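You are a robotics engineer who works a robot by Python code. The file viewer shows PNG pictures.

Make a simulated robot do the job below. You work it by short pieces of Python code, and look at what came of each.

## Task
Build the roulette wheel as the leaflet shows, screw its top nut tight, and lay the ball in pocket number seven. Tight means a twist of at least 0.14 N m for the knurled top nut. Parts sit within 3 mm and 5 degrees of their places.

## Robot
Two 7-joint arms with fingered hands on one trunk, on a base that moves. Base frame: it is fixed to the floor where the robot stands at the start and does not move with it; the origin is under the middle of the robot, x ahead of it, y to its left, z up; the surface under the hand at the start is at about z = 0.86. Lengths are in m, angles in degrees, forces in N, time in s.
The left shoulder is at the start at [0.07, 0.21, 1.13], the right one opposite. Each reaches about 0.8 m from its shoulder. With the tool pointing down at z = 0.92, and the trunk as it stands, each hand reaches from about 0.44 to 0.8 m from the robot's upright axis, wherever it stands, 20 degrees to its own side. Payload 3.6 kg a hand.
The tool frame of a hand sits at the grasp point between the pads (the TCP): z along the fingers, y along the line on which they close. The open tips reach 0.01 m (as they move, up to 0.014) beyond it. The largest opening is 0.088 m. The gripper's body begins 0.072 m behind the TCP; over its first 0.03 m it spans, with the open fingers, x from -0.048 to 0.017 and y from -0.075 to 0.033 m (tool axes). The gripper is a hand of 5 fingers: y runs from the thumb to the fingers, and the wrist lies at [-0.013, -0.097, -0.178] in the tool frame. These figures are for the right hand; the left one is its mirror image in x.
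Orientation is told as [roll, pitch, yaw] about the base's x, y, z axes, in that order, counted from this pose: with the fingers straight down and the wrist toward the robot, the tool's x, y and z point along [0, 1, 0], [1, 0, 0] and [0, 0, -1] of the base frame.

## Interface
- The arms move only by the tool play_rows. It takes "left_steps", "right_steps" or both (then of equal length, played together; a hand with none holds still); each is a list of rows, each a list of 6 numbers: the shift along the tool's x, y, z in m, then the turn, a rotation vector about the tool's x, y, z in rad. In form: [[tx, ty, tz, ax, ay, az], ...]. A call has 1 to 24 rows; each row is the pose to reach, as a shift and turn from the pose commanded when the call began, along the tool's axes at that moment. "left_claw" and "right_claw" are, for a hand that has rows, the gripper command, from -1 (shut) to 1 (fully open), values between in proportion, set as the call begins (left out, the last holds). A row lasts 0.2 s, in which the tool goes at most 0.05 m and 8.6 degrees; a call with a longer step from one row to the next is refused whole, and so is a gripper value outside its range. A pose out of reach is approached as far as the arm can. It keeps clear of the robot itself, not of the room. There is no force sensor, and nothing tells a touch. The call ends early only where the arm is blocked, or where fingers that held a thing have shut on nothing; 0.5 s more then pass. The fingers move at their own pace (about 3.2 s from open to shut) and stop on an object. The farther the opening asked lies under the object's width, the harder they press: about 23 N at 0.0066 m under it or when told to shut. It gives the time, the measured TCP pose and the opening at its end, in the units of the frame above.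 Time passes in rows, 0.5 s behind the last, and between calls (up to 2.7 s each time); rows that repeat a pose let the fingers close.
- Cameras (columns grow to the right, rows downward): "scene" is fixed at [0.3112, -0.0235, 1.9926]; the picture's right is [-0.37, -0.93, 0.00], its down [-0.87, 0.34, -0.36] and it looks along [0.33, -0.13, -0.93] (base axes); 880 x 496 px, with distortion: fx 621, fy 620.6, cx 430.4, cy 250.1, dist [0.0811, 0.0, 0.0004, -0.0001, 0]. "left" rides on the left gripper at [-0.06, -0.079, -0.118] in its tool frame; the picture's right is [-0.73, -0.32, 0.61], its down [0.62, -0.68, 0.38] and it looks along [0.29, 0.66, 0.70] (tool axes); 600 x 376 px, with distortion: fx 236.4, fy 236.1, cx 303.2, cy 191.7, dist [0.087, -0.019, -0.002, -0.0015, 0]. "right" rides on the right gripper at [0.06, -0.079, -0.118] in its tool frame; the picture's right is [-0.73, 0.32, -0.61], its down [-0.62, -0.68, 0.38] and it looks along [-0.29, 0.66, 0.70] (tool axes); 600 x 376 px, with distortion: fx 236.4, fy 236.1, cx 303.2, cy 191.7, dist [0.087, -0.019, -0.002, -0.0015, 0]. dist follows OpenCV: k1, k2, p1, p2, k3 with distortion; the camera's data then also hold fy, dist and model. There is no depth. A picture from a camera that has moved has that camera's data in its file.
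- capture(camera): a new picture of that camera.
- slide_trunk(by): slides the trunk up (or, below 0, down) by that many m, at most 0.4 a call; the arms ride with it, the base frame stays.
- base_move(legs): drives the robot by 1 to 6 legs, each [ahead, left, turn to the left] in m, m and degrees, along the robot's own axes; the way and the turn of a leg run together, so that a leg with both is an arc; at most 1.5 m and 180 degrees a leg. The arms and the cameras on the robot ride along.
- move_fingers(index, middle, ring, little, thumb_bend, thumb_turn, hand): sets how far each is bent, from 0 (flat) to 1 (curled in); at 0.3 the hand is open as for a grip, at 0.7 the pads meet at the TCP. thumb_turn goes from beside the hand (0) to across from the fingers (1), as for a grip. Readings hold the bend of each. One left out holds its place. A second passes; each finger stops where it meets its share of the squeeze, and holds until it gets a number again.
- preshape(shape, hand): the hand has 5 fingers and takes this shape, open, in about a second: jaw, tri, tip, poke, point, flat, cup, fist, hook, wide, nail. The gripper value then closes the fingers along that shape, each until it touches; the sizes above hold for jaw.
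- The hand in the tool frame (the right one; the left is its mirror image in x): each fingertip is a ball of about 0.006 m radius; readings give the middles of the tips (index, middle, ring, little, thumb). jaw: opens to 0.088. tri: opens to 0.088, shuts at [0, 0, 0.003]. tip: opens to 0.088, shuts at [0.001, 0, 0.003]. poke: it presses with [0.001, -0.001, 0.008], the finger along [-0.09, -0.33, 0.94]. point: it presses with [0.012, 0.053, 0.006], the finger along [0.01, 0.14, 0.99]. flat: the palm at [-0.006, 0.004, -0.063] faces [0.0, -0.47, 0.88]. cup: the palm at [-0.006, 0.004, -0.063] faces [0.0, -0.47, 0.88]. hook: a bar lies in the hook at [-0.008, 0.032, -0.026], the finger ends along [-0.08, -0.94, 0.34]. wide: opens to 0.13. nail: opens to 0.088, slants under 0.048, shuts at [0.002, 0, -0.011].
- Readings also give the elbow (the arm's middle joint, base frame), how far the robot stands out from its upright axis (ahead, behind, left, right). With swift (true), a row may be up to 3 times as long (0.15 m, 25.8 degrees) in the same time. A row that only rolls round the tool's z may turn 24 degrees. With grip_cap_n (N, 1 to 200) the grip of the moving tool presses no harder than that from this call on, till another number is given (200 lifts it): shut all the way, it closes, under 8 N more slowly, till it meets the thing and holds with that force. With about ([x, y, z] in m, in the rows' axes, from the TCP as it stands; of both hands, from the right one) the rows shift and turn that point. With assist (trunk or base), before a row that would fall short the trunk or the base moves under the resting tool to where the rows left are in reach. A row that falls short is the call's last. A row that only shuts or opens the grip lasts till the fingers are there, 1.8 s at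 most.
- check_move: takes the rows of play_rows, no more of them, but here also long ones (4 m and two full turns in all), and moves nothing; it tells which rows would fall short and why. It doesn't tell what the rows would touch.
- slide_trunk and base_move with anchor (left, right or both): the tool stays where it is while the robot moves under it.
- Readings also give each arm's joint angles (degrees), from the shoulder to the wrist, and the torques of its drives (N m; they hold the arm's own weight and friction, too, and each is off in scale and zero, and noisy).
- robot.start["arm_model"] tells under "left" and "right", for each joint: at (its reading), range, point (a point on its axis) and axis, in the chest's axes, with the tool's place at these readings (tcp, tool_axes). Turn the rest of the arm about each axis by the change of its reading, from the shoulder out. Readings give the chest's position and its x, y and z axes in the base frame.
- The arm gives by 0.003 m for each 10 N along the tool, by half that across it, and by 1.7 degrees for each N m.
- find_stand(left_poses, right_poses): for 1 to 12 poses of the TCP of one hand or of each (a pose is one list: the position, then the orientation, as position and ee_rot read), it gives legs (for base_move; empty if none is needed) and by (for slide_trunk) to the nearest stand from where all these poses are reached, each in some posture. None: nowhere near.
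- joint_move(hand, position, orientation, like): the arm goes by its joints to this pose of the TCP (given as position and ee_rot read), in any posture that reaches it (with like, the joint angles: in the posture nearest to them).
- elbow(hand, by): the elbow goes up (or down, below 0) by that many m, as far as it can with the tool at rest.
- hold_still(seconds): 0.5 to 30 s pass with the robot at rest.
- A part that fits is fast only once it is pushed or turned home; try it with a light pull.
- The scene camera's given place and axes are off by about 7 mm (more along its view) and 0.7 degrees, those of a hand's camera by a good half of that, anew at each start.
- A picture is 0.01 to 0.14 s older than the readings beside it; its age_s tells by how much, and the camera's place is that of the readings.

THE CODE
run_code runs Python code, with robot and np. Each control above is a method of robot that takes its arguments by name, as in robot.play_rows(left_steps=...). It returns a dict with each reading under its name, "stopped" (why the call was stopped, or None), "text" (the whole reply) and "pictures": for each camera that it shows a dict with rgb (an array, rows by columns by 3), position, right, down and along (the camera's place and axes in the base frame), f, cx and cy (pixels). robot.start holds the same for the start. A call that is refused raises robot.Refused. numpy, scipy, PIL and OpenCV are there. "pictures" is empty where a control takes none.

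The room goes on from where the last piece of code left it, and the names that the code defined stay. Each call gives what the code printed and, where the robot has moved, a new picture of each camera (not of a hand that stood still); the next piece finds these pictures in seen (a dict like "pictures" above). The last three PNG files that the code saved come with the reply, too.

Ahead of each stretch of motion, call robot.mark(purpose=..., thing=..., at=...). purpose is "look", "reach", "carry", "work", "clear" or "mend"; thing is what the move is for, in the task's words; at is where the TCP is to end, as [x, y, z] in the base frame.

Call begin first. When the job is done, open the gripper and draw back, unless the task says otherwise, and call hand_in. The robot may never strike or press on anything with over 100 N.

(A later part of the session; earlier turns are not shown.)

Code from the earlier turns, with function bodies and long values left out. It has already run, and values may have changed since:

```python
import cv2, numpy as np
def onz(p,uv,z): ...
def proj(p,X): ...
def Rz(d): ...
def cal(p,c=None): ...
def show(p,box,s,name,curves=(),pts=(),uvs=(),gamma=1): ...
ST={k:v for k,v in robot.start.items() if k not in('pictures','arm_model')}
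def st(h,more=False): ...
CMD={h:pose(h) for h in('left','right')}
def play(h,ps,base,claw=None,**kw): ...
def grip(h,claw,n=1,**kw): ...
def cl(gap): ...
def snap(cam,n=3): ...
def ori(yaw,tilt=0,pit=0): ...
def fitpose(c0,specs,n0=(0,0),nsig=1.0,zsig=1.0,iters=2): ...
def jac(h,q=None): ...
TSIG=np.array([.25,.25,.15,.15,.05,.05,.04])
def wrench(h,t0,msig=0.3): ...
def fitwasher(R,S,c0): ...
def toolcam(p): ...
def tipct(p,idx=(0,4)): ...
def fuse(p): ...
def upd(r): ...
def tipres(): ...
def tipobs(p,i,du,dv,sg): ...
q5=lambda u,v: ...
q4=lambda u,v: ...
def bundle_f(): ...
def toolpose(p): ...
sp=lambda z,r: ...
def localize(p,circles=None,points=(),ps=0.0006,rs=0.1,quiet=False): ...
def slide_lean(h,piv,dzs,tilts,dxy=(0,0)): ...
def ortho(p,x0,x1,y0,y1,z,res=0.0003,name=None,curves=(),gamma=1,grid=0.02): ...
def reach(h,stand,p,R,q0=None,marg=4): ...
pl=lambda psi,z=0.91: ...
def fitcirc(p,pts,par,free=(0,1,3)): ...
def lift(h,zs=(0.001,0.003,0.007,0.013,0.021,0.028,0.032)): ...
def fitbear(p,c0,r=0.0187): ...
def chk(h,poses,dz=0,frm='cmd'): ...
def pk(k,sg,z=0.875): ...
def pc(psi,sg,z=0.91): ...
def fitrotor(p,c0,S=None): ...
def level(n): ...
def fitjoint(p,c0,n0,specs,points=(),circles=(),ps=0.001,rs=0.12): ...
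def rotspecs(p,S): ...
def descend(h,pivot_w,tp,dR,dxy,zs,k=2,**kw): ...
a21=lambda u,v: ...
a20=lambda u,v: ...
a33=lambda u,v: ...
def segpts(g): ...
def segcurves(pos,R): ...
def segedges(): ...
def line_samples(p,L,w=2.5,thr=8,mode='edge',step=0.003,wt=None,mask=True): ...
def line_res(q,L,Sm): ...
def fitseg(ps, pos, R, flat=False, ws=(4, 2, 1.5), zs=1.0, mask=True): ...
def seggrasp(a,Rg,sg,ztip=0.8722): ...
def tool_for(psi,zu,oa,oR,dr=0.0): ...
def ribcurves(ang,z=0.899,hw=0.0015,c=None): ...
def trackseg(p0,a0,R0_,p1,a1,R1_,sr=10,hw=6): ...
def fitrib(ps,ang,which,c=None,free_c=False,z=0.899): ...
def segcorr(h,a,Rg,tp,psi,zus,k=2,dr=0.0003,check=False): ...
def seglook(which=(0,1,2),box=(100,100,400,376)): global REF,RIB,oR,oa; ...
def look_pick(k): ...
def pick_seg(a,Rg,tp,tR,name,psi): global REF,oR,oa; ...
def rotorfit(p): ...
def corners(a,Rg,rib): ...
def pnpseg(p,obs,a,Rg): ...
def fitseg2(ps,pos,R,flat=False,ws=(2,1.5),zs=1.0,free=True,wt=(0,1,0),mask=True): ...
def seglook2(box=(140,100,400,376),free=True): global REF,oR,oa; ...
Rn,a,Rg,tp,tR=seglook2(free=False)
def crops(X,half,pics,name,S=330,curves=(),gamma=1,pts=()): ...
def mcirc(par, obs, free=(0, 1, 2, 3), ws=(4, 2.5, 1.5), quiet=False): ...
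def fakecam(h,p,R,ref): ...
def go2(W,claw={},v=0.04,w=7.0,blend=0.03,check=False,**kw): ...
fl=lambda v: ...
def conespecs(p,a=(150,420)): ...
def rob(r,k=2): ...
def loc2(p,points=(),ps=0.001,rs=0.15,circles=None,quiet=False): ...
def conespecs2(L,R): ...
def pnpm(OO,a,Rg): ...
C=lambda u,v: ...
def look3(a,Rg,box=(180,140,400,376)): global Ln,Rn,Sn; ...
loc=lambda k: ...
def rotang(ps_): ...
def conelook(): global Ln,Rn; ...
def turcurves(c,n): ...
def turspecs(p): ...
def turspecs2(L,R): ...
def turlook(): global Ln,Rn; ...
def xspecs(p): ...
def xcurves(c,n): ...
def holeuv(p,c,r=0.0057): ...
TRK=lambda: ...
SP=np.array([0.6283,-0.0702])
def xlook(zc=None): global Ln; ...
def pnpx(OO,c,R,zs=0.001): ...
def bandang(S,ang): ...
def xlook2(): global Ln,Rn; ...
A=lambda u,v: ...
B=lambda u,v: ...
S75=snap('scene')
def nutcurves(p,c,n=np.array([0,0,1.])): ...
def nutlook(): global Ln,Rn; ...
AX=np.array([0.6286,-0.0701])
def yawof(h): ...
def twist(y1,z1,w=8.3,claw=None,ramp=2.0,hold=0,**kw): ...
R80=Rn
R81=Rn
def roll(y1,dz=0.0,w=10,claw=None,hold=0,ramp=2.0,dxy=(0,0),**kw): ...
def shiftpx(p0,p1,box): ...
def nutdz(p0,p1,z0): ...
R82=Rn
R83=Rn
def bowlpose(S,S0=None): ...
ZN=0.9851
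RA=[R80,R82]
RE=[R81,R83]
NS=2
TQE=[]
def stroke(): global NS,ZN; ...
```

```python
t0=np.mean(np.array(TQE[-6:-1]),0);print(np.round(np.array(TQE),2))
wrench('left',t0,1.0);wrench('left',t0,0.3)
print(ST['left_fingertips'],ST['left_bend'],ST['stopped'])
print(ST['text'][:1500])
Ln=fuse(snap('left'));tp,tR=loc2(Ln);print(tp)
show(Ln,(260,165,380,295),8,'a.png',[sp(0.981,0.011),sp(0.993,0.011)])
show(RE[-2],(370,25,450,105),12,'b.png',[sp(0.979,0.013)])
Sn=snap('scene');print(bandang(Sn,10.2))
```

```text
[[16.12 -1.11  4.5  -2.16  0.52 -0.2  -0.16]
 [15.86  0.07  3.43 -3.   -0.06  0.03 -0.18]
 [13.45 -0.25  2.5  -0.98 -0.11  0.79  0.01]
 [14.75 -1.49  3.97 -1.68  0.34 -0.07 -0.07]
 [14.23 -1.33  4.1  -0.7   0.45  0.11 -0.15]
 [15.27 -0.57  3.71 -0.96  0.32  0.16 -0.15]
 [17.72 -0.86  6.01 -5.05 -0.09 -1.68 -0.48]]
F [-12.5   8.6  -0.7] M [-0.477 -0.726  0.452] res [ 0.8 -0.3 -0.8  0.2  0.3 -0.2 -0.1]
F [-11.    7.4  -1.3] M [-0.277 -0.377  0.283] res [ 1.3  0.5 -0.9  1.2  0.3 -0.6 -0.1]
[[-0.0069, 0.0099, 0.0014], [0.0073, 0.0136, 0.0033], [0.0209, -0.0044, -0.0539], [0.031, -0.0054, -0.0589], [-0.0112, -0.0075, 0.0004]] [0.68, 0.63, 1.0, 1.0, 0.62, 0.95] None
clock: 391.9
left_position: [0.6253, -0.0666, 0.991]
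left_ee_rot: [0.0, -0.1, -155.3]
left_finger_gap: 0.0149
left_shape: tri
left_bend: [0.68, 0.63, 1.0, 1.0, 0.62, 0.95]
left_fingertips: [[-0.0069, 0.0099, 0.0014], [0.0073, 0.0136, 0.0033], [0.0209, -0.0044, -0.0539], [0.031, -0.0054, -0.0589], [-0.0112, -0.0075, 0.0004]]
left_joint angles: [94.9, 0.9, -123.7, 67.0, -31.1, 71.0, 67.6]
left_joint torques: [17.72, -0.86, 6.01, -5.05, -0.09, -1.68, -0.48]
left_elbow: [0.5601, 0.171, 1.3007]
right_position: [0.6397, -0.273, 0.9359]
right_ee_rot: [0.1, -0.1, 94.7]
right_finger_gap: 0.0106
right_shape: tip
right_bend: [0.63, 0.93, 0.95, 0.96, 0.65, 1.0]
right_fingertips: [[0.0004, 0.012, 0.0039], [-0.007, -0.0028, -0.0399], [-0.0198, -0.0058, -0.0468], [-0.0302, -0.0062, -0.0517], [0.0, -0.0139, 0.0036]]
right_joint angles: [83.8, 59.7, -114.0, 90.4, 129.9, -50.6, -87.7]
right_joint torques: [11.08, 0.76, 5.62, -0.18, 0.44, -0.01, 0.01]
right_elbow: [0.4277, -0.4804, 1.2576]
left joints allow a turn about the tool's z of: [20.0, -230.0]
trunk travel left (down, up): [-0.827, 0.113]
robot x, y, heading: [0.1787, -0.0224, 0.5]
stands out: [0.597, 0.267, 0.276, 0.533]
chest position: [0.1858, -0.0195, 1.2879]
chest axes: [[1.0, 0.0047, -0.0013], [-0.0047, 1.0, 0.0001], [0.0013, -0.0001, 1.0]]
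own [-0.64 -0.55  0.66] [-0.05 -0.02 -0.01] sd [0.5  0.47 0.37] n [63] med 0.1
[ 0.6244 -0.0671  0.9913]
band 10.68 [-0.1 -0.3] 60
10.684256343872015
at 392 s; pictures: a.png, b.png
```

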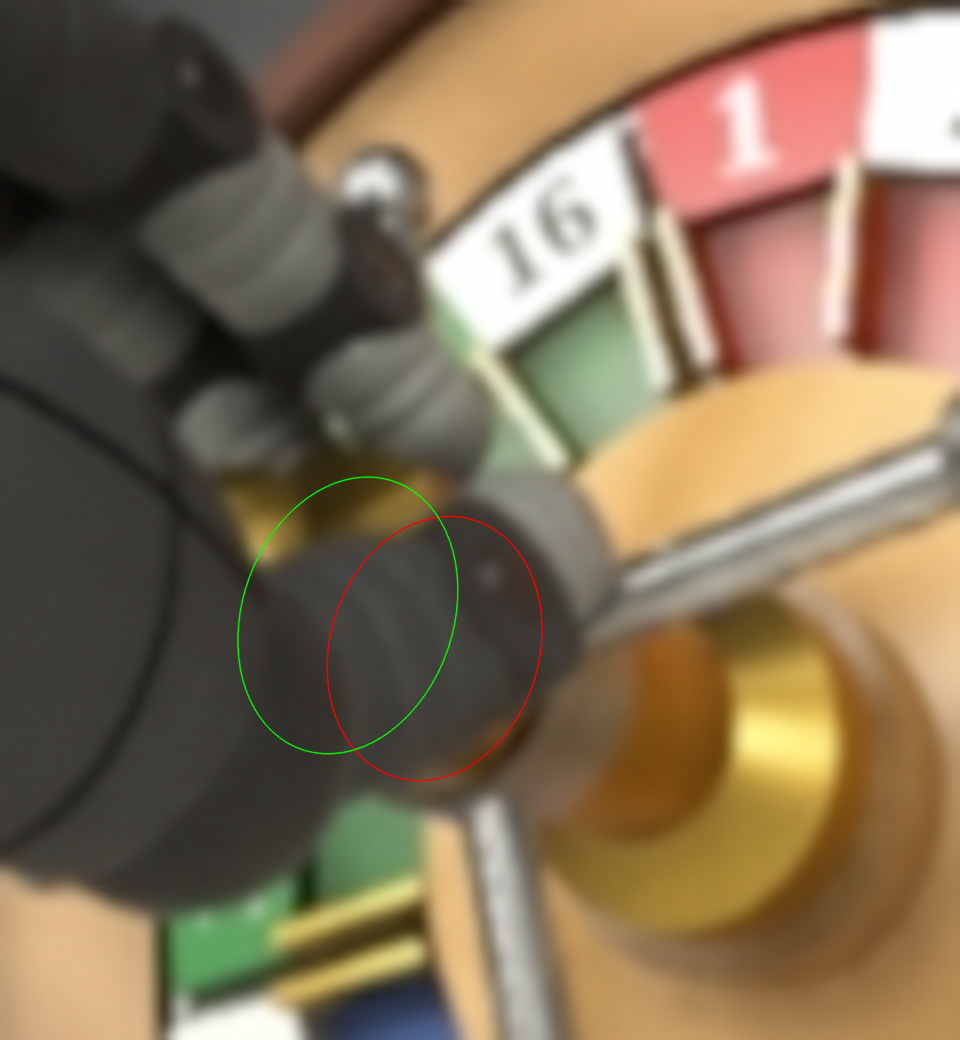

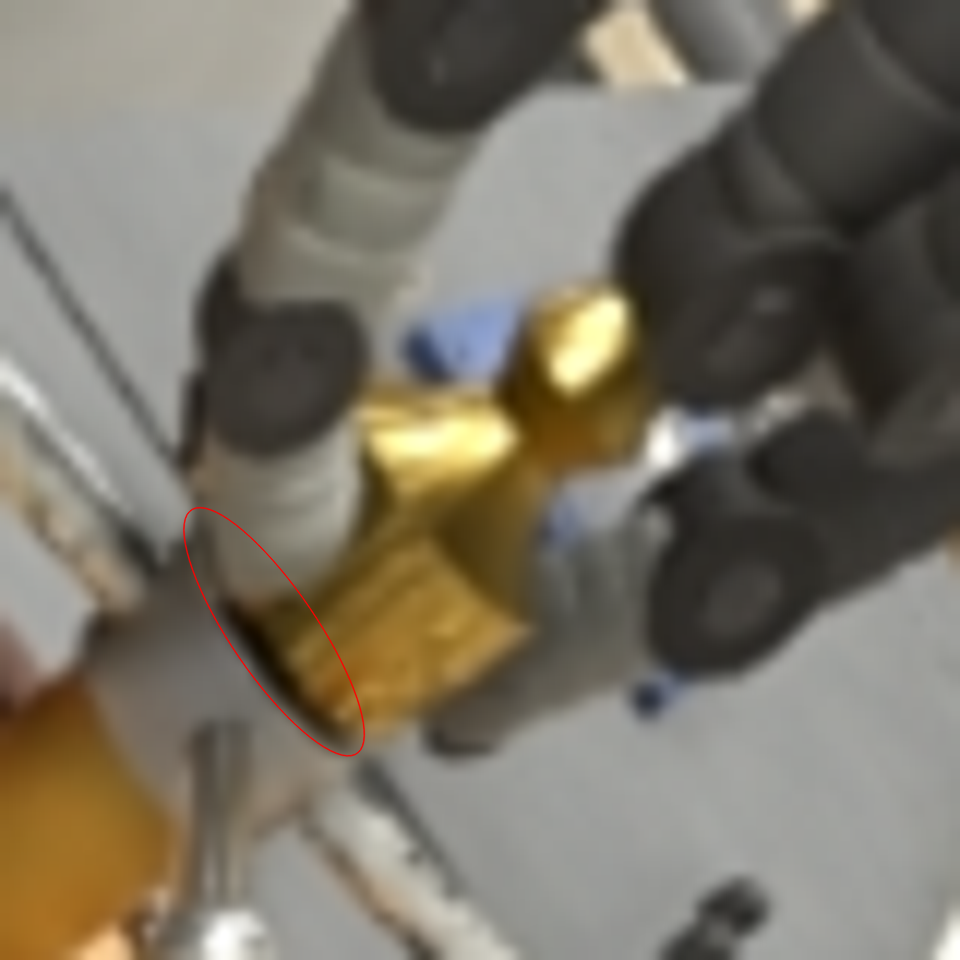

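```python
J=jac('left');print(np.round(J,3));print(TSIG)
for ms in (0.05,0.15):
    d=np.array(ST['left_joint torques'])-t0
    A=np.r_[-J.T/TSIG[:,None],np.c_[np.zeros((2,3)),np.eye(3)[:2]/ms]];b=np.r_[d/TSIG,0,0]
    w=np.linalg.lstsq(A,b,rcond=None)[0];print(np.round(w,3),np.round(np.sqrt(np.diag(np.linalg.inv(A.T@A))),3),np.round(A@w-b,1))
T=[]
for i in range(6):
    r=robot.capture(camera='right');T.append(r.get('left_joint torques'))
print(T)
```

```text
[[ 0.297  0.257 -0.016 -0.37  -0.121 -0.133 -0.022]
 [ 0.002  0.344 -0.328 -0.034 -0.124  0.143  0.023]
 [ 0.37   0.022  0.265 -0.05   0.084  0.045  0.007]
 [ 0.005 -0.086 -0.996  0.061 -0.449  0.512  0.546]
 [-1.     0.    -0.021  0.555  0.758  0.652  0.254]
 [ 0.001  0.996 -0.086 -0.83   0.474 -0.558  0.798]]
[0.25 0.25 0.15 0.15 0.05 0.05 0.04]
[-9.329  6.058 -1.931 -0.028 -0.019  0.105] [0.3   0.31  0.387 0.046 0.048 0.047] [ 1.8  1.6 -1.   2.3  0.4 -0.9 -0.4 -0.6 -0.4]
[-10.018   6.71   -1.673  -0.151  -0.167   0.188] [0.564 0.51  0.442 0.096 0.122 0.069] [ 1.6  1.  -0.9  1.9  0.2 -0.8 -0.2 -1.  -1.1]
[None, None, None, None, None, None]
at 392 s; pictures: none, as the robot has not moved
```

```python
robot.mark(purpose='work',thing='knurled top nut',at=[0.6286,-0.0701,0.9902])
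roll(-120,w=10,claw=cl(0.038),hold=3,dz=0.9902-CMD['left'][0][2])
print(ST['left_fingertips'],ST['left_bend'])
R9=fuse(snap('right'));nutdz(RA[0],R9,0.9862);nutdz(RA[-1],R9,ZN)
c,n,tp,tR=nutlook();bowlpose(snap('scene'))
show(R9,(370,25,450,105),12,'b.png',[sp(0.979,0.013)])
show(Ln,(260,165,380,295),8,'a.png',[sp(0.981,0.011),sp(0.993,0.011)])
```

```text
left t 394.7 [0.6278, -0.0693, 0.9905] [0.0, -0.4, -120.0] gap 0.0381 q [96.3, 12.0, -122.7, 83.6, -35.1, 44.5, 98.5] tq [15.1, -0.29, 4.23, -0.75, 0.22, -0.06, -0.06]
[[-0.0076, 0.0251, 0.0031], [0.0075, 0.0248, 0.0032], [0.022, -0.0045, -0.0479], [0.0308, -0.0069, -0.0517], [0.0002, -0.0262, 0.0027]] [0.52, 0.52, 0.95, 0.96, 0.53, 1.0]
nut dz mm 1.46 side -6.69 score 0.53 bowl px [-0.18 -0.32]
nut dz mm -0.01 side -0.04 score 0.56 bowl px [0.02 0.06]
own [-0.05 -0.63  0.5 ] [-0.05 -0.01 -0.  ] sd [0.53 0.43 0.42] n [57] med 0.1
own [-0.64  0.69  0.46] [-0.23 -0.01  0.09] sd [0.63 0.42 0.56] n [73] med 0.31
tcp [ 0.6282 -0.0708  0.9905] cmd [ 0.6286 -0.0701  0.9902] nut bottom [ 0.6281 -0.0709  0.9809] tilt [0.2  0.39]
bowl mm [-0.02  0.04] deg 0.03 n 5
at 395 s; pictures: scene, left, b.png, a.png
```

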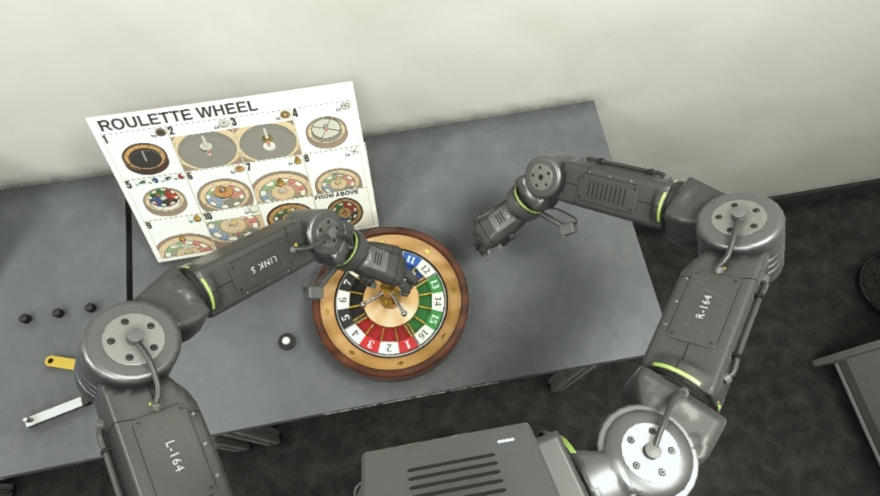

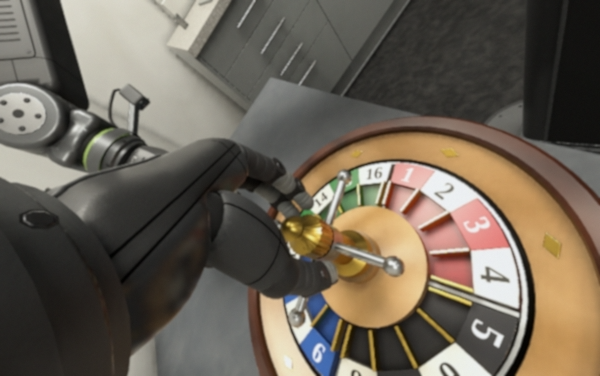

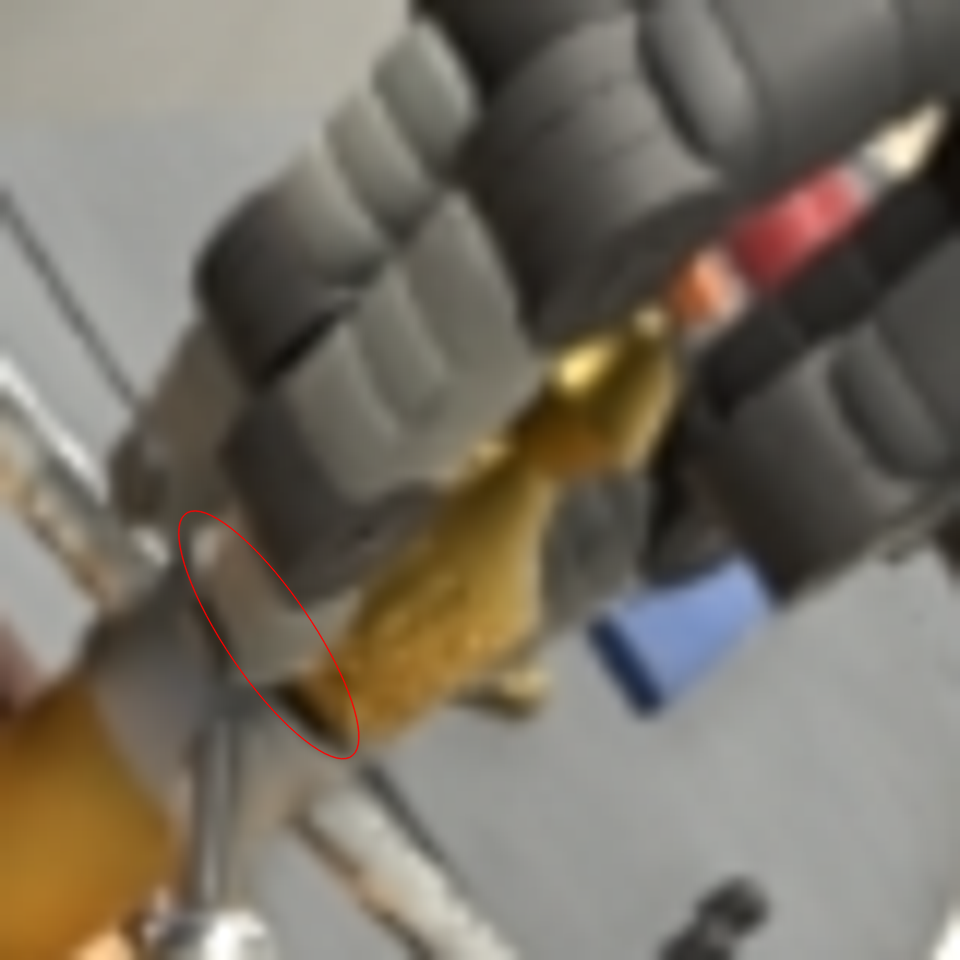

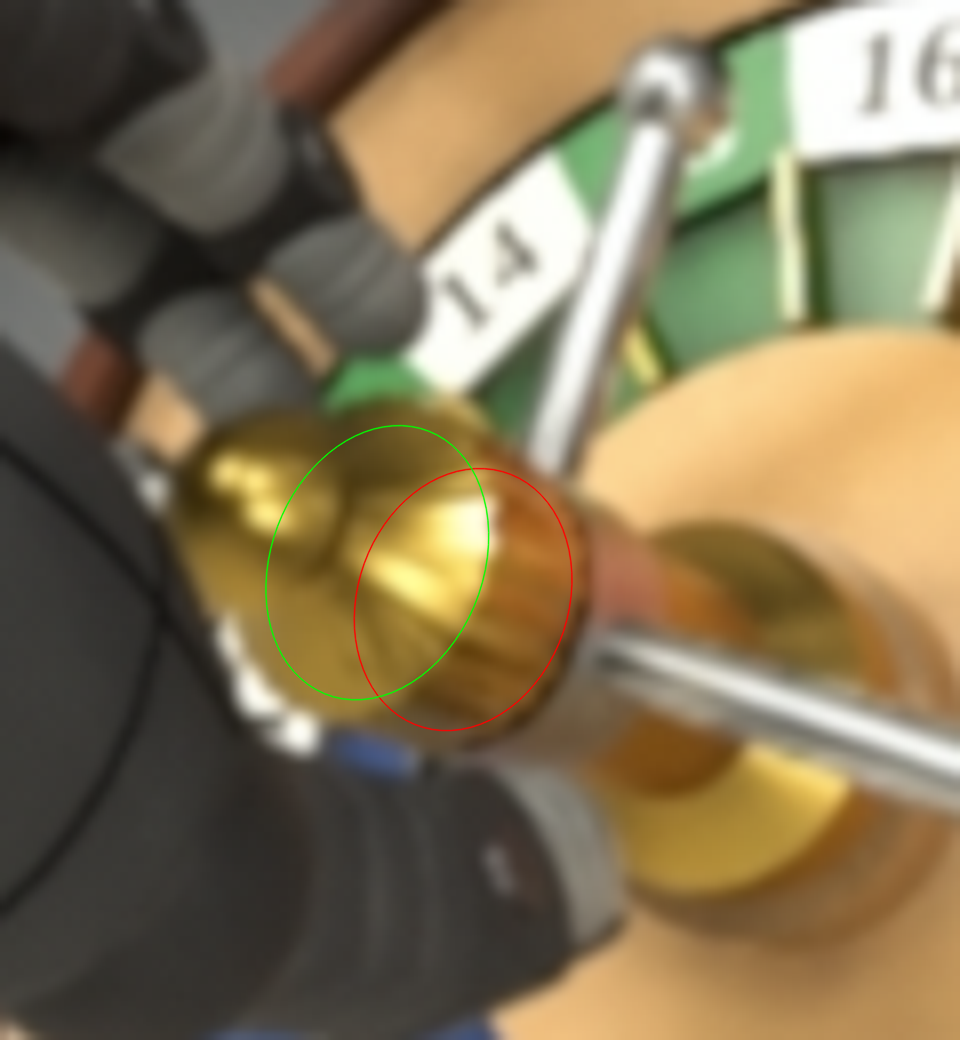

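```python
tqo=np.array(ST['left_joint torques'])
grip('left',-1,n=2,grip_cap_n=20);tqa=np.array(ST['left_joint torques']);print(ST['left_fingertips'],ST['left_bend'],tqa)
La=fuse(snap('left'));Ra=fuse(snap('right'))
roll(-138,w=3);tqb=np.array(ST['left_joint torques']);print(ST['left_fingertips'],ST['left_bend'])
def mz(t0,ms=0.08):
    J=jac('left');d=np.array(ST['left_joint torques'])-t0
    A=np.r_[-J.T/TSIG[:,None],np.c_[np.zeros((2,3)),np.eye(3)[:2]/ms]];b=np.r_[d/TSIG,0,0]
    w=np.linalg.lstsq(A,b,rcond=None)[0];print('F',np.round(w[:3],1),'M',np.round(w[3:],3),'res',np.round(A@w-b,1));return w
mz(tqa);mz(tqo);bowlpose(snap('scene'))
Lb=fuse(snap('left'));Rb=fuse(snap('right'))
show(La,(260,165,380,295),8,'a.png');show(Lb,(260,165,380,295),8,'b.png');show(Rb,(370,25,450,105),12,'c.png')
```

```text
left t 396.7 [0.6279, -0.0691, 0.9903] [0.0, -0.4, -120.0] gap 0.0155 q [96.3, 12.0, -122.7, 83.6, -35.1, 44.5, 98.4] tq [15.27, -1.01, 4.94, -0.88, 0.29, -0.14, -0.07]
  tips [[-0.008, 0.0133, 0.0031], [0.0072, 0.0145, 0.0029], [0.0209, -0.0055, -0.0521], [0.0294, -0.0068, -0.0564], [-0.0015, -0.0167, 0.0022]] bend [0.64, 0.63, 1.0, 1.0, 0.62, 1.0] elbow [0.5577, 0.2329, 1.3101] chest [0.1874, -0.0213, 1.2921]
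[[-0.008, 0.0133, 0.0031], [0.0072, 0.0145, 0.0029], [0.0209, -0.0055, -0.0521], [0.0294, -0.0068, -0.0564], [-0.0015, -0.0167, 0.0022]] [0.64, 0.63, 1.0, 1.0, 0.62, 1.0] [15.27 -1.01  4.94 -0.88  0.29 -0.14 -0.07]
left t 398.7 [0.6294, -0.0714, 0.9912] [0.6, -0.2, -137.8] gap 0.0148 q [93.2, 8.1, -119.2, 75.0, -36.2, 59.3, 83.9] tq [13.73, -1.17, 2.75, 0.86, 0.05, 0.91, -0.15]
[[-0.0071, 0.0138, 0.003], [0.0061, 0.0136, 0.0033], [0.0209, -0.0037, -0.0556], [0.0312, -0.005, -0.0588], [-0.0049, -0.0149, 0.0034]] [0.63, 0.64, 1.0, 1.0, 0.62, 0.99]
F [ 3.9 -3.3  2.6] M [0.011 0.042 0.235] res [-2.2  0.2  1.7 -1.2 -0.4  0.6  0.2  0.1  0.5]
F [ 3.6 -2.1  1.8] M [-0.073  0.033  0.305] res [-1.4  1.4  0.7 -0.3  0.3  0.1 -0.4 -0.9  0.4]
bowl mm [-0.04  0.06] deg 0.04 n 5
at 399 s; pictures: scene, left, a.png, b.png, c.png
```

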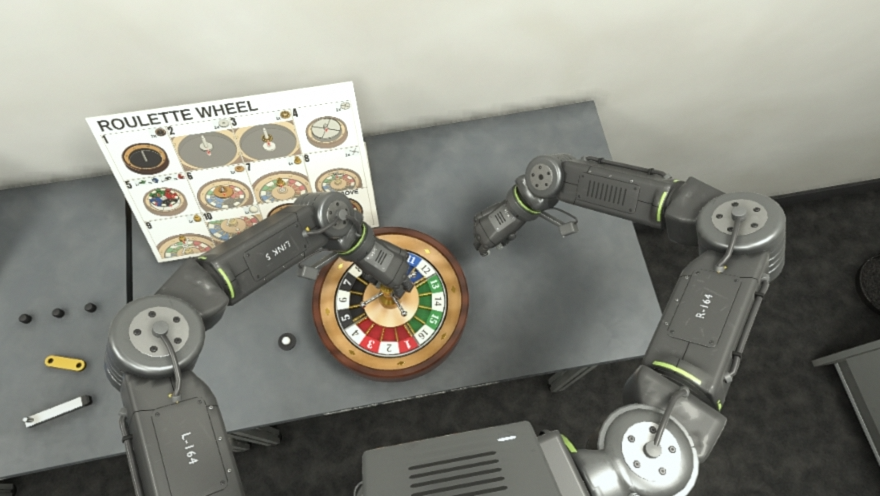

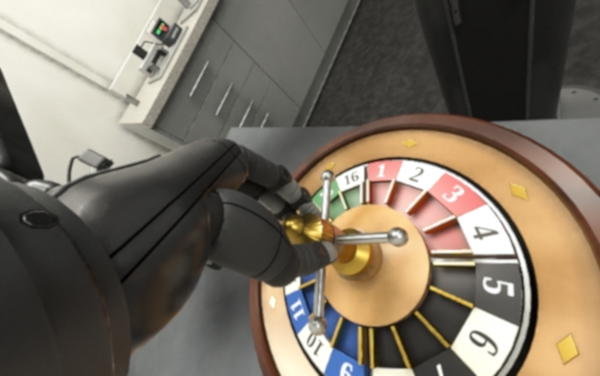

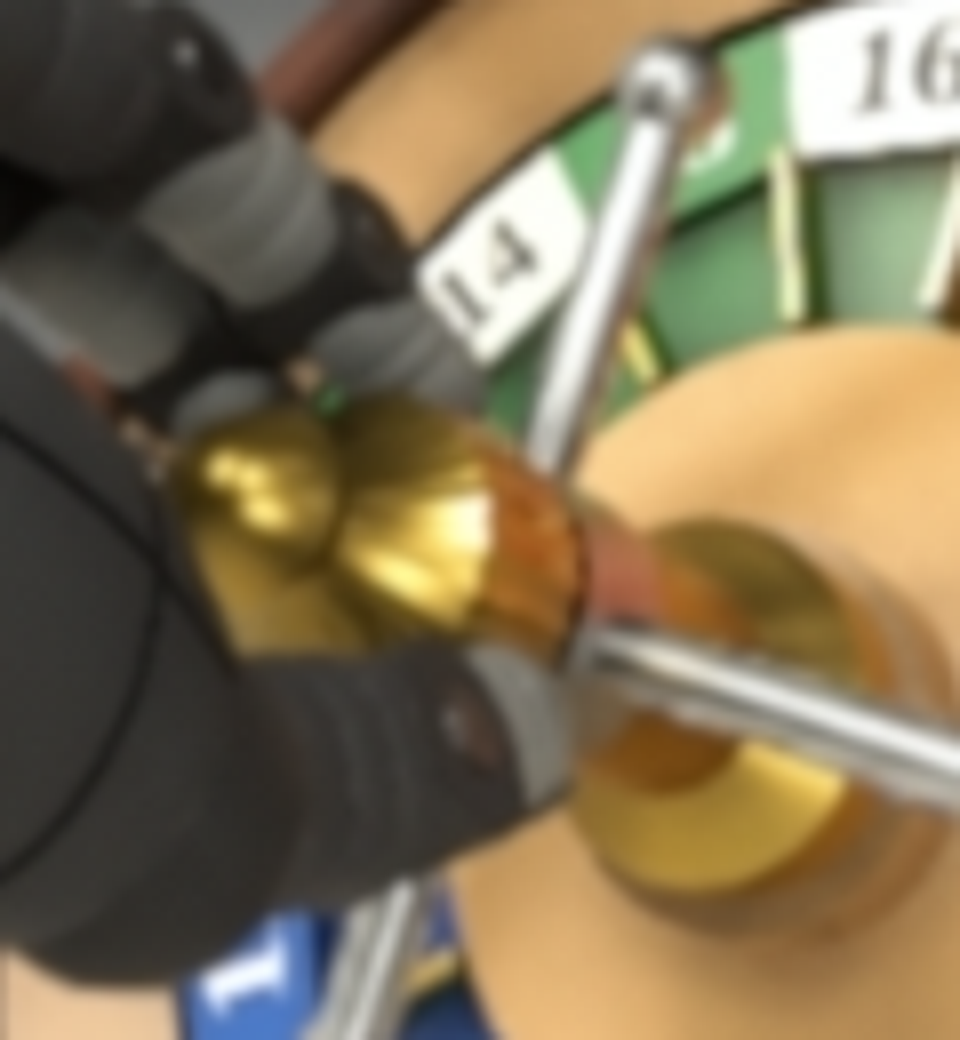

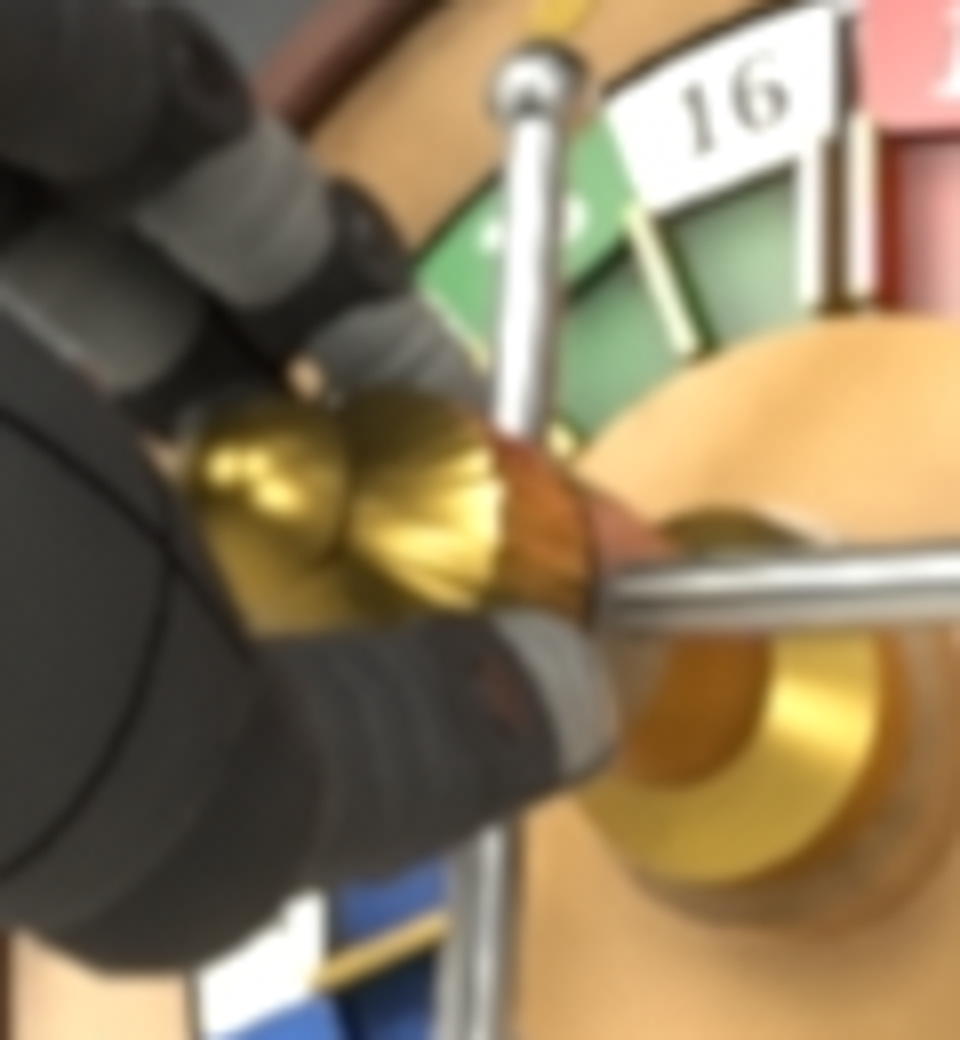

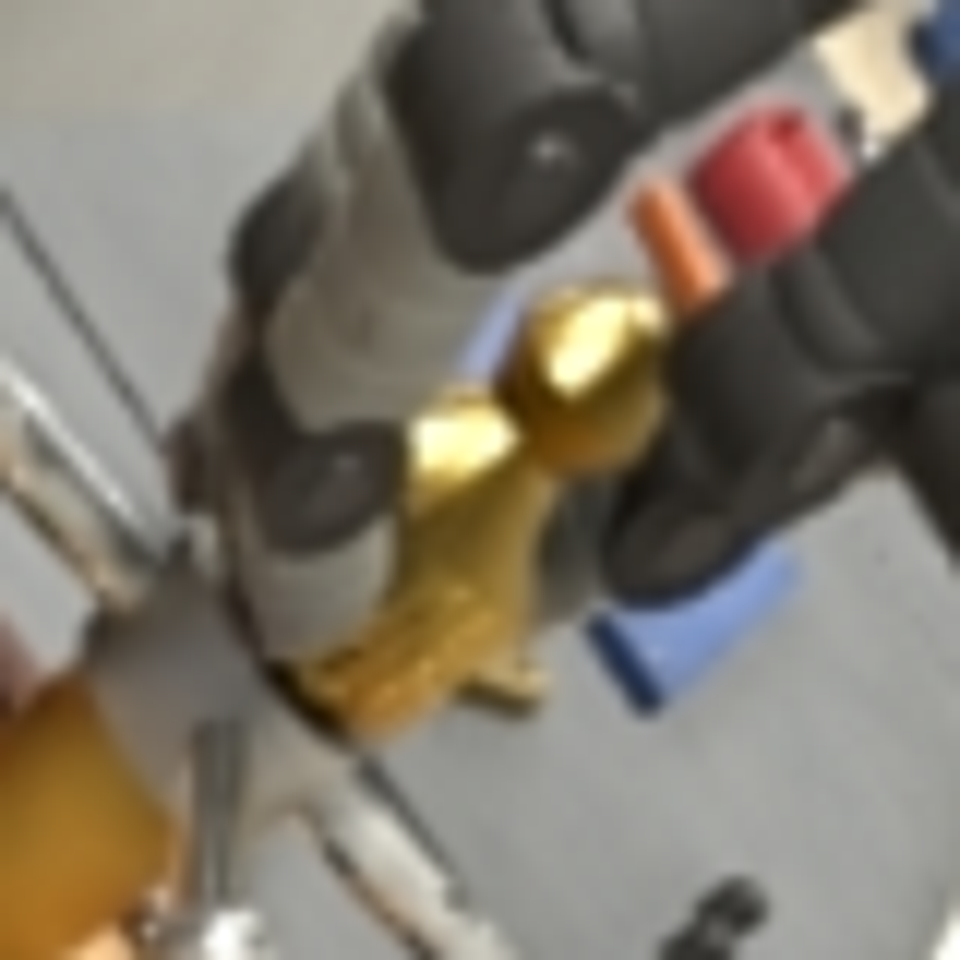

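```python
roll(-155,w=3);tqc=np.array(ST['left_joint torques']);print(ST['left_fingertips'],ST['left_bend'])
t0=np.mean(np.array(TQE[:-1]),0)
mz(t0);mz(t0,0.03);mz(tqb);bowlpose(snap('scene'))
Lc=fuse(snap('left'));Rc=fuse(snap('right'))
show(Lc,(260,165,380,295),8,'b.png');show(Rc,(370,25,450,105),12,'c.png')
J=jac('left')
for t in TQE:
    d=np.array(t)-t0;A=np.r_[-J.T/TSIG[:,None],np.c_[np.zeros((2,3)),np.eye(3)[:2]/0.08]];print(np.round(np.linalg.lstsq(A,np.r_[d/TSIG,0,0],rcond=None)[0],3))
```

```text
left t 400.9 [0.6265, -0.0744, 0.9903] [0.3, -0.4, -155.1] gap 0.0065 q [91.1, 2.4, -117.6, 66.2, -37.8, 73.1, 70.7] tq [16.08, 5.35, -0.74, -3.14, -1.86, 1.44, 0.1]
[[-0.0075, 0.0096, 0.0029], [0.0079, 0.0073, 0.0022], [0.0209, -0.0037, -0.0556], [0.0312, -0.005, -0.0588], [0.0124, 0.0044, -0.0049]] [0.66, 0.7, 1.0, 1.0, 0.73, 1.0]
F [ -3.4 -13.    1.3] M [ 0.048  0.081 -0.07 ] res [-2.2 -1.8  1.  -3.  -0.   1.1  0.1  0.6  1. ]
F [ -3.7 -12.8   1.5] M [ 0.007  0.012 -0.036] res [-2.2 -1.9  1.  -3.2 -0.   1.2  0.1  0.2  0.4]
F [ -7.9 -11.3  -0.3] M [ 0.14  -0.124 -0.33 ] res [-0.  -0.1  2.1  2.1 -2.  -0.2  1.4  1.8 -1.6]
bowl mm [-0.05  0.1 ] deg 0.05 n 5
[-1.319  1.541 -1.782  0.029 -0.041 -0.04 ]
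[-2.91  -1.088 -0.636  0.035 -0.094  0.012]
[ 1.951 -2.923  1.748 -0.055  0.025  0.021]
[-0.084  1.341  0.421 -0.057 -0.004 -0.048]
[1.572 1.205 0.538 0.004 0.048 0.042]
[ 0.791 -0.076 -0.289  0.043  0.066  0.013]
[-9.471  5.7   -1.498 -0.012 -0.106  0.083]
at 401 s; pictures: scene, left, b.png, c.png
```

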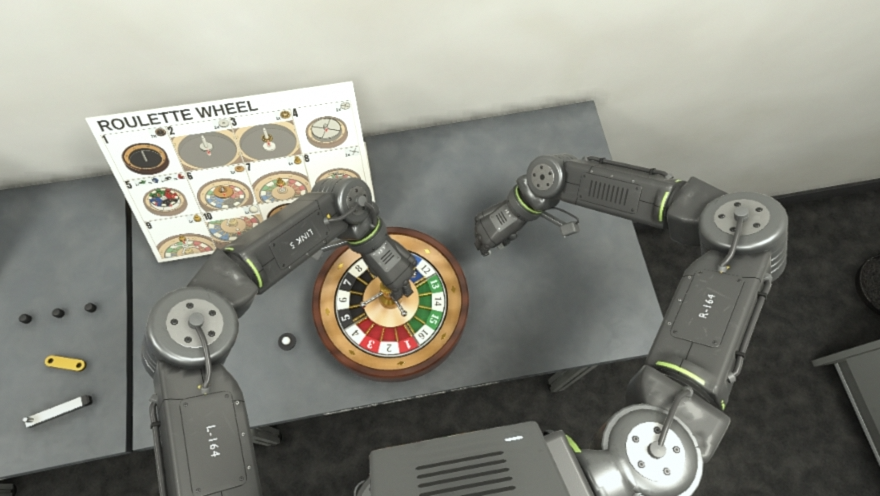

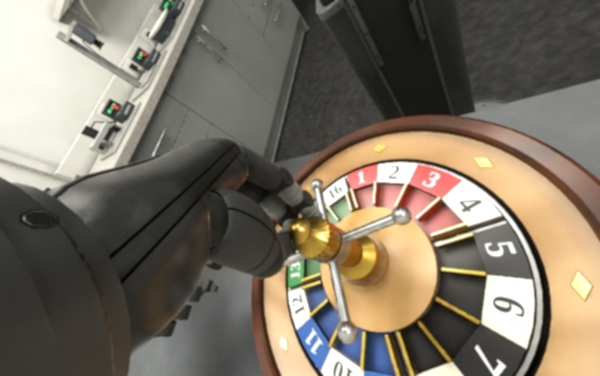

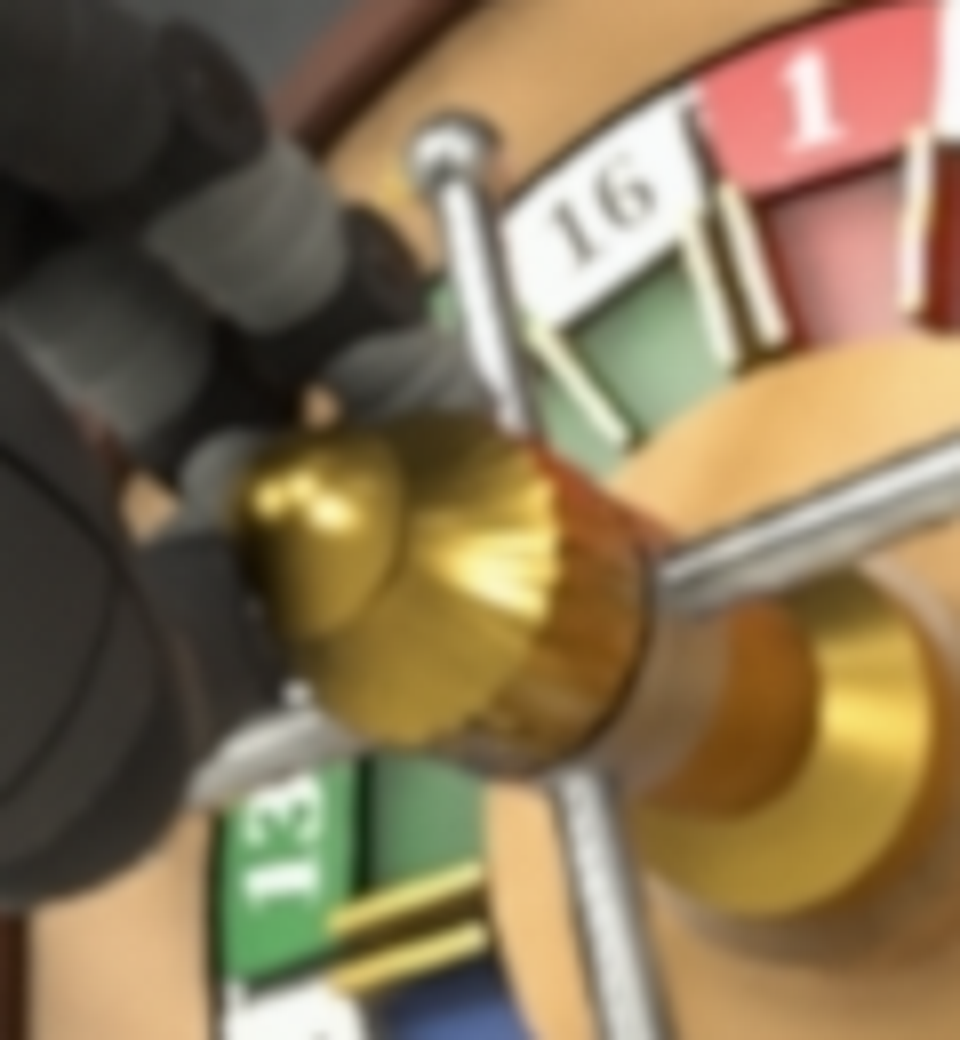

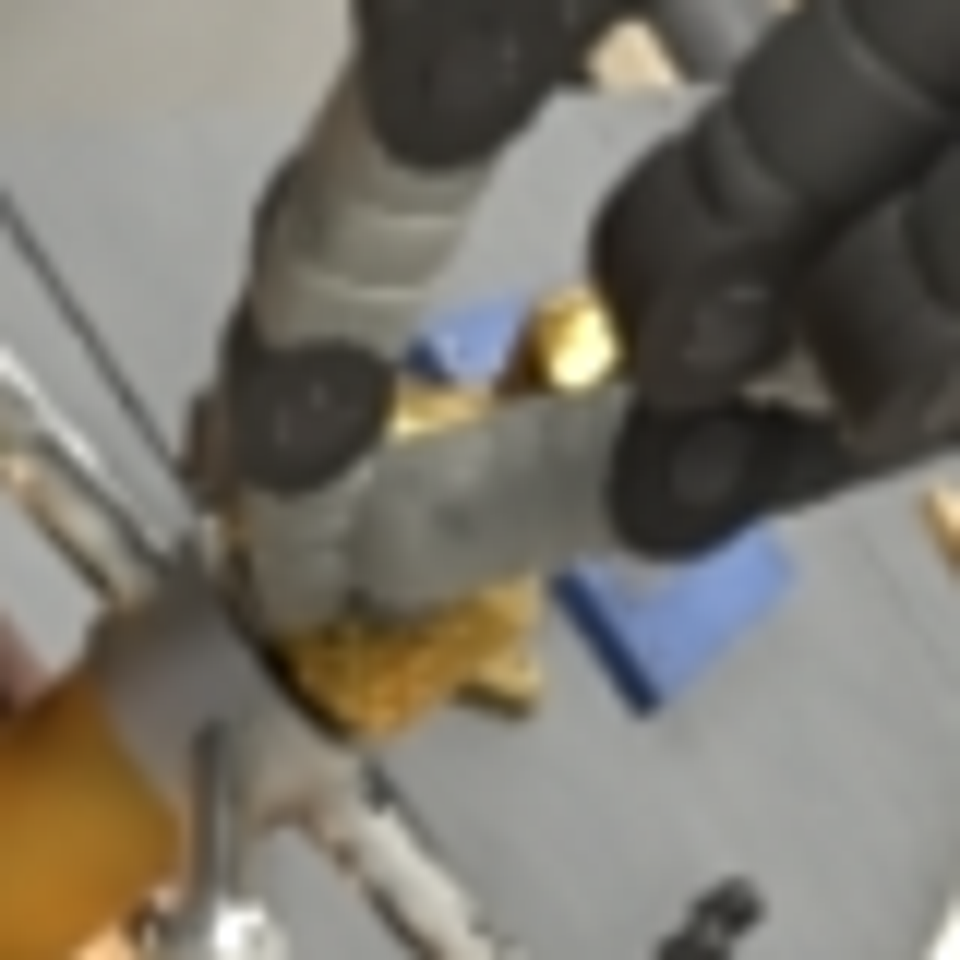

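```python
from PIL import Image
import cv2
pics=[('RA7',RA[-2]),('RA8',RA[-1]),('RE8',RE[-2]),('RE9',RE[-1]),('R9',R9),('Ra',Ra),('Rb',Rb),('Rc',Rc)]
ims=[]
for nm,p in pics:
    s,sc=shiftpx(RA[-1],p,(360,84,396,112))
    M=np.array([[1/10,0,380+s[0]],[0,1/10,42+s[1]]])
    im=cv2.warpAffine(np.asarray(p['rgb']).astype(np.float32),M,(520,520),flags=cv2.INTER_CUBIC|cv2.WARP_INVERSE_MAP)
    im=np.clip(im,0,255).astype(np.uint8).copy();cv2.putText(im,nm,(5,20),0,0.7,(255,0,0),2)
    cv2.circle(im,(385,140),72,(0,255,255),1);cv2.line(im,(90,310),(190,430),(0,255,255),1)
    ims.append(im);print(nm,np.round(s,2),round(sc,2))
Image.fromarray(np.vstack([np.hstack(ims[:4]),np.hstack(ims[4:])])).save('a.png')
```

```text
RA7 [-0.02 -0.04] 0.99
RA8 [-0. -0.] 1.0
RE8 [ 0.07 -0.13] 0.95
RE9 [0.17 1.4 ] 0.94
R9 [-0.02 -0.04] 0.94
Ra [ 0.11 -0.01] 0.95
Rb [ 0.04 -0.29] 0.94
Rc [ 0.47 -0.46] 0.94
at 401 s; pictures: none, as the robot has not moved
```

View /tmp/a.png

```text
The path /tmp/a.png does not exist. Please provide a valid path.
```

```python
import os; print(os.getcwd(),os.listdir('.')[:20])
Image.fromarray(np.vstack([np.hstack(ims[:2]),np.hstack(ims[2:4])])).save('m1.png')
Image.fromarray(np.vstack([np.hstack(ims[4:6]),np.hstack(ims[6:])])).save('m2.png')
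```

```text
/workdir/runs/start0 ['now.json', '.link', '.new', 'a.png', '.mark', 'c.png', '.shown', 'printed.txt', 'pics', 'b.png']
at 401 s; pictures: m1.png, m2.png
```

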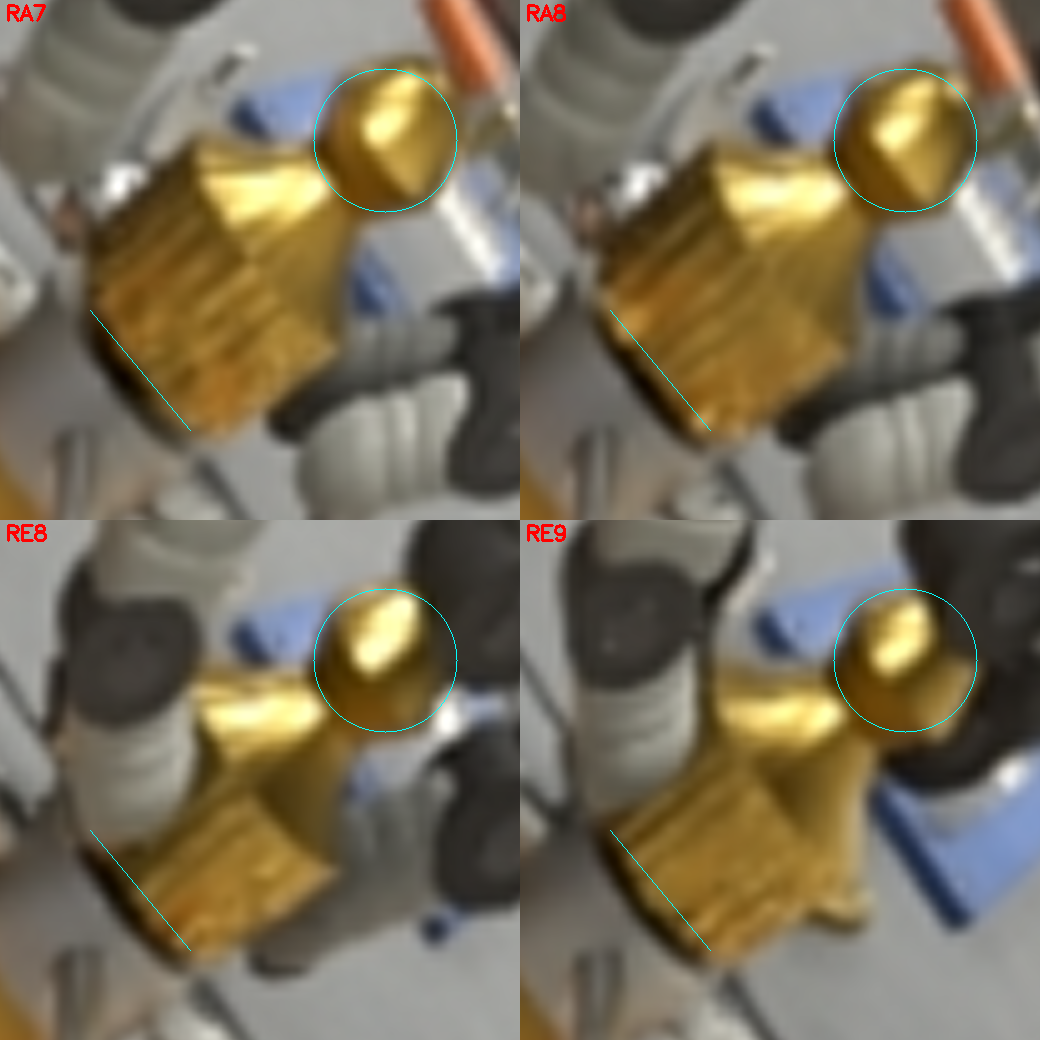

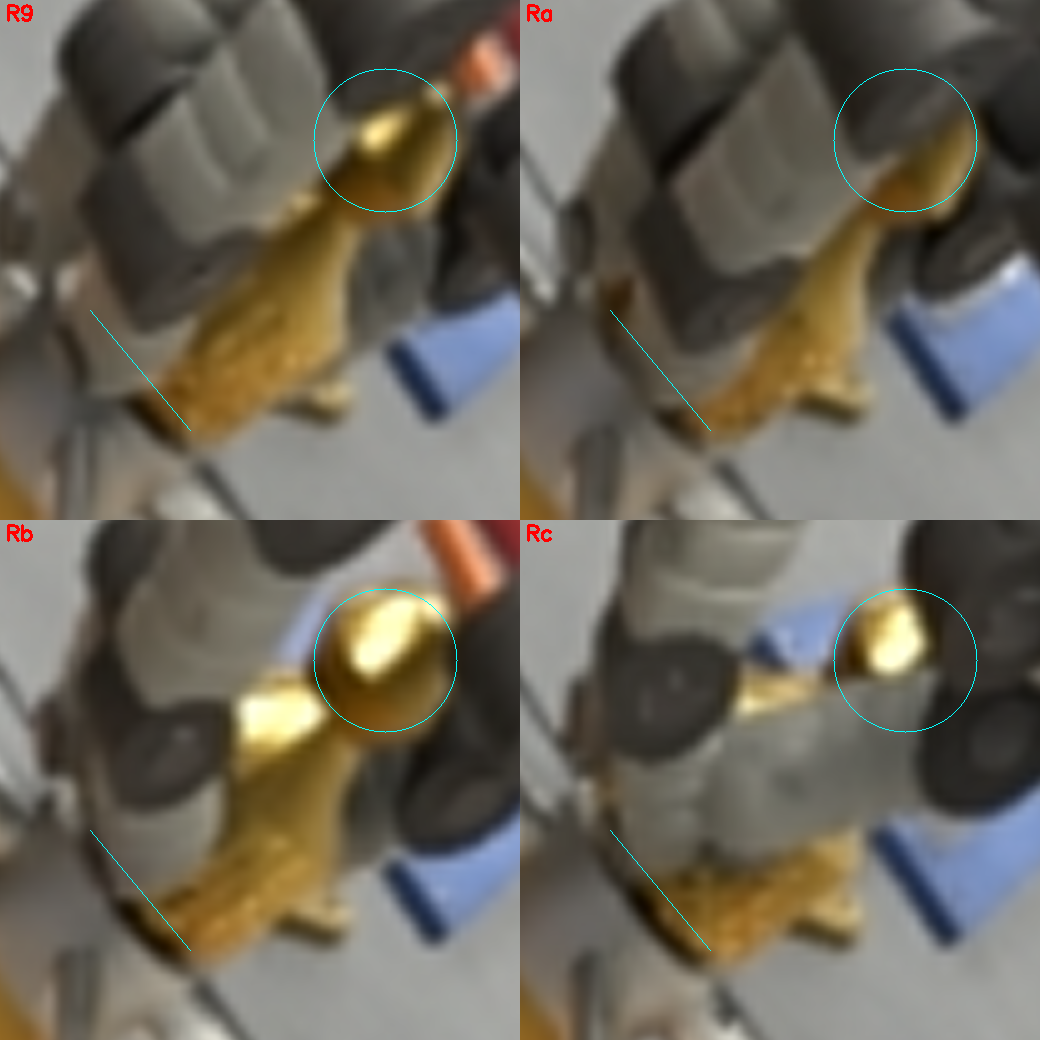

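```python
robot.mark(purpose='mend',thing='knurled top nut',at=[0.6286,-0.0701,0.9902])
p,R=CMD['left'];print(p,yawof('left'))
offs=[(0.007,0.005),(0.014,0.008),(0.018,0.008)]+[(0.018,0.008-0.0016*i) for i in range(1,6)]
ps=[(p+R@np.r_[o,0],R) for o in offs]
for s in (0.1,0.3,0.55,0.8,0.95,1.0):
    ps.append((p+R@np.r_[0.018*(1-s),0,0],ori(-155+22*s)))
play('left',ps,CMD['left'],cl(0.040));st('left',True)
c,n,tp,tR=nutlook();bowlpose(snap('scene'))
R10=Rn;show(Rn,(370,25,450,105),12,'b.png',[sp(0.979,0.013)])
show(Ln,(260,165,380,295),8,'a.png',[sp(0.981,0.0125),sp(0.993,0.0125)])
```

```text
[ 0.6286 -0.0701  0.9902] -155.0
left t 404.0 [0.6302, -0.0697, 0.9915] [0.3, -0.2, -133.1] gap 0.0404 q [93.4, 9.4, -119.2, 77.0, -36.8, 56.2, 88.2] tq [15.28, -0.4, 4.21, -0.81, 0.31, 0.01, -0.05]
  tips [[-0.0091, 0.0258, 0.0033], [0.007, 0.0258, 0.0037], [0.0212, -0.0057, -0.0464], [0.0314, -0.0066, -0.0519], [-0.0002, -0.0263, 0.0023]] bend [0.52, 0.52, 0.95, 0.96, 0.51, 1.0] elbow [0.5593, 0.2184, 1.2968] chest [0.1867, -0.0208, 1.2934]
own [-0.68  0.2   0.61] [ 0.02 -0.07 -0.03] sd [0.52 0.44 0.41] n [60] med 0.1
own [0.09 1.09 1.22] [-0.16  0.01  0.01] sd [0.63 0.43 0.57] n [69] med 0.31
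tcp [ 0.6288 -0.0701  0.9908] cmd [ 0.6286 -0.0701  0.9902] nut bottom [ 0.6288 -0.0702  0.9812] tilt [-0.12  0.31]
bowl mm [-0.04  0.09] deg 0.04 n 5
at 404 s; pictures: scene, left, b.png, a.png
```

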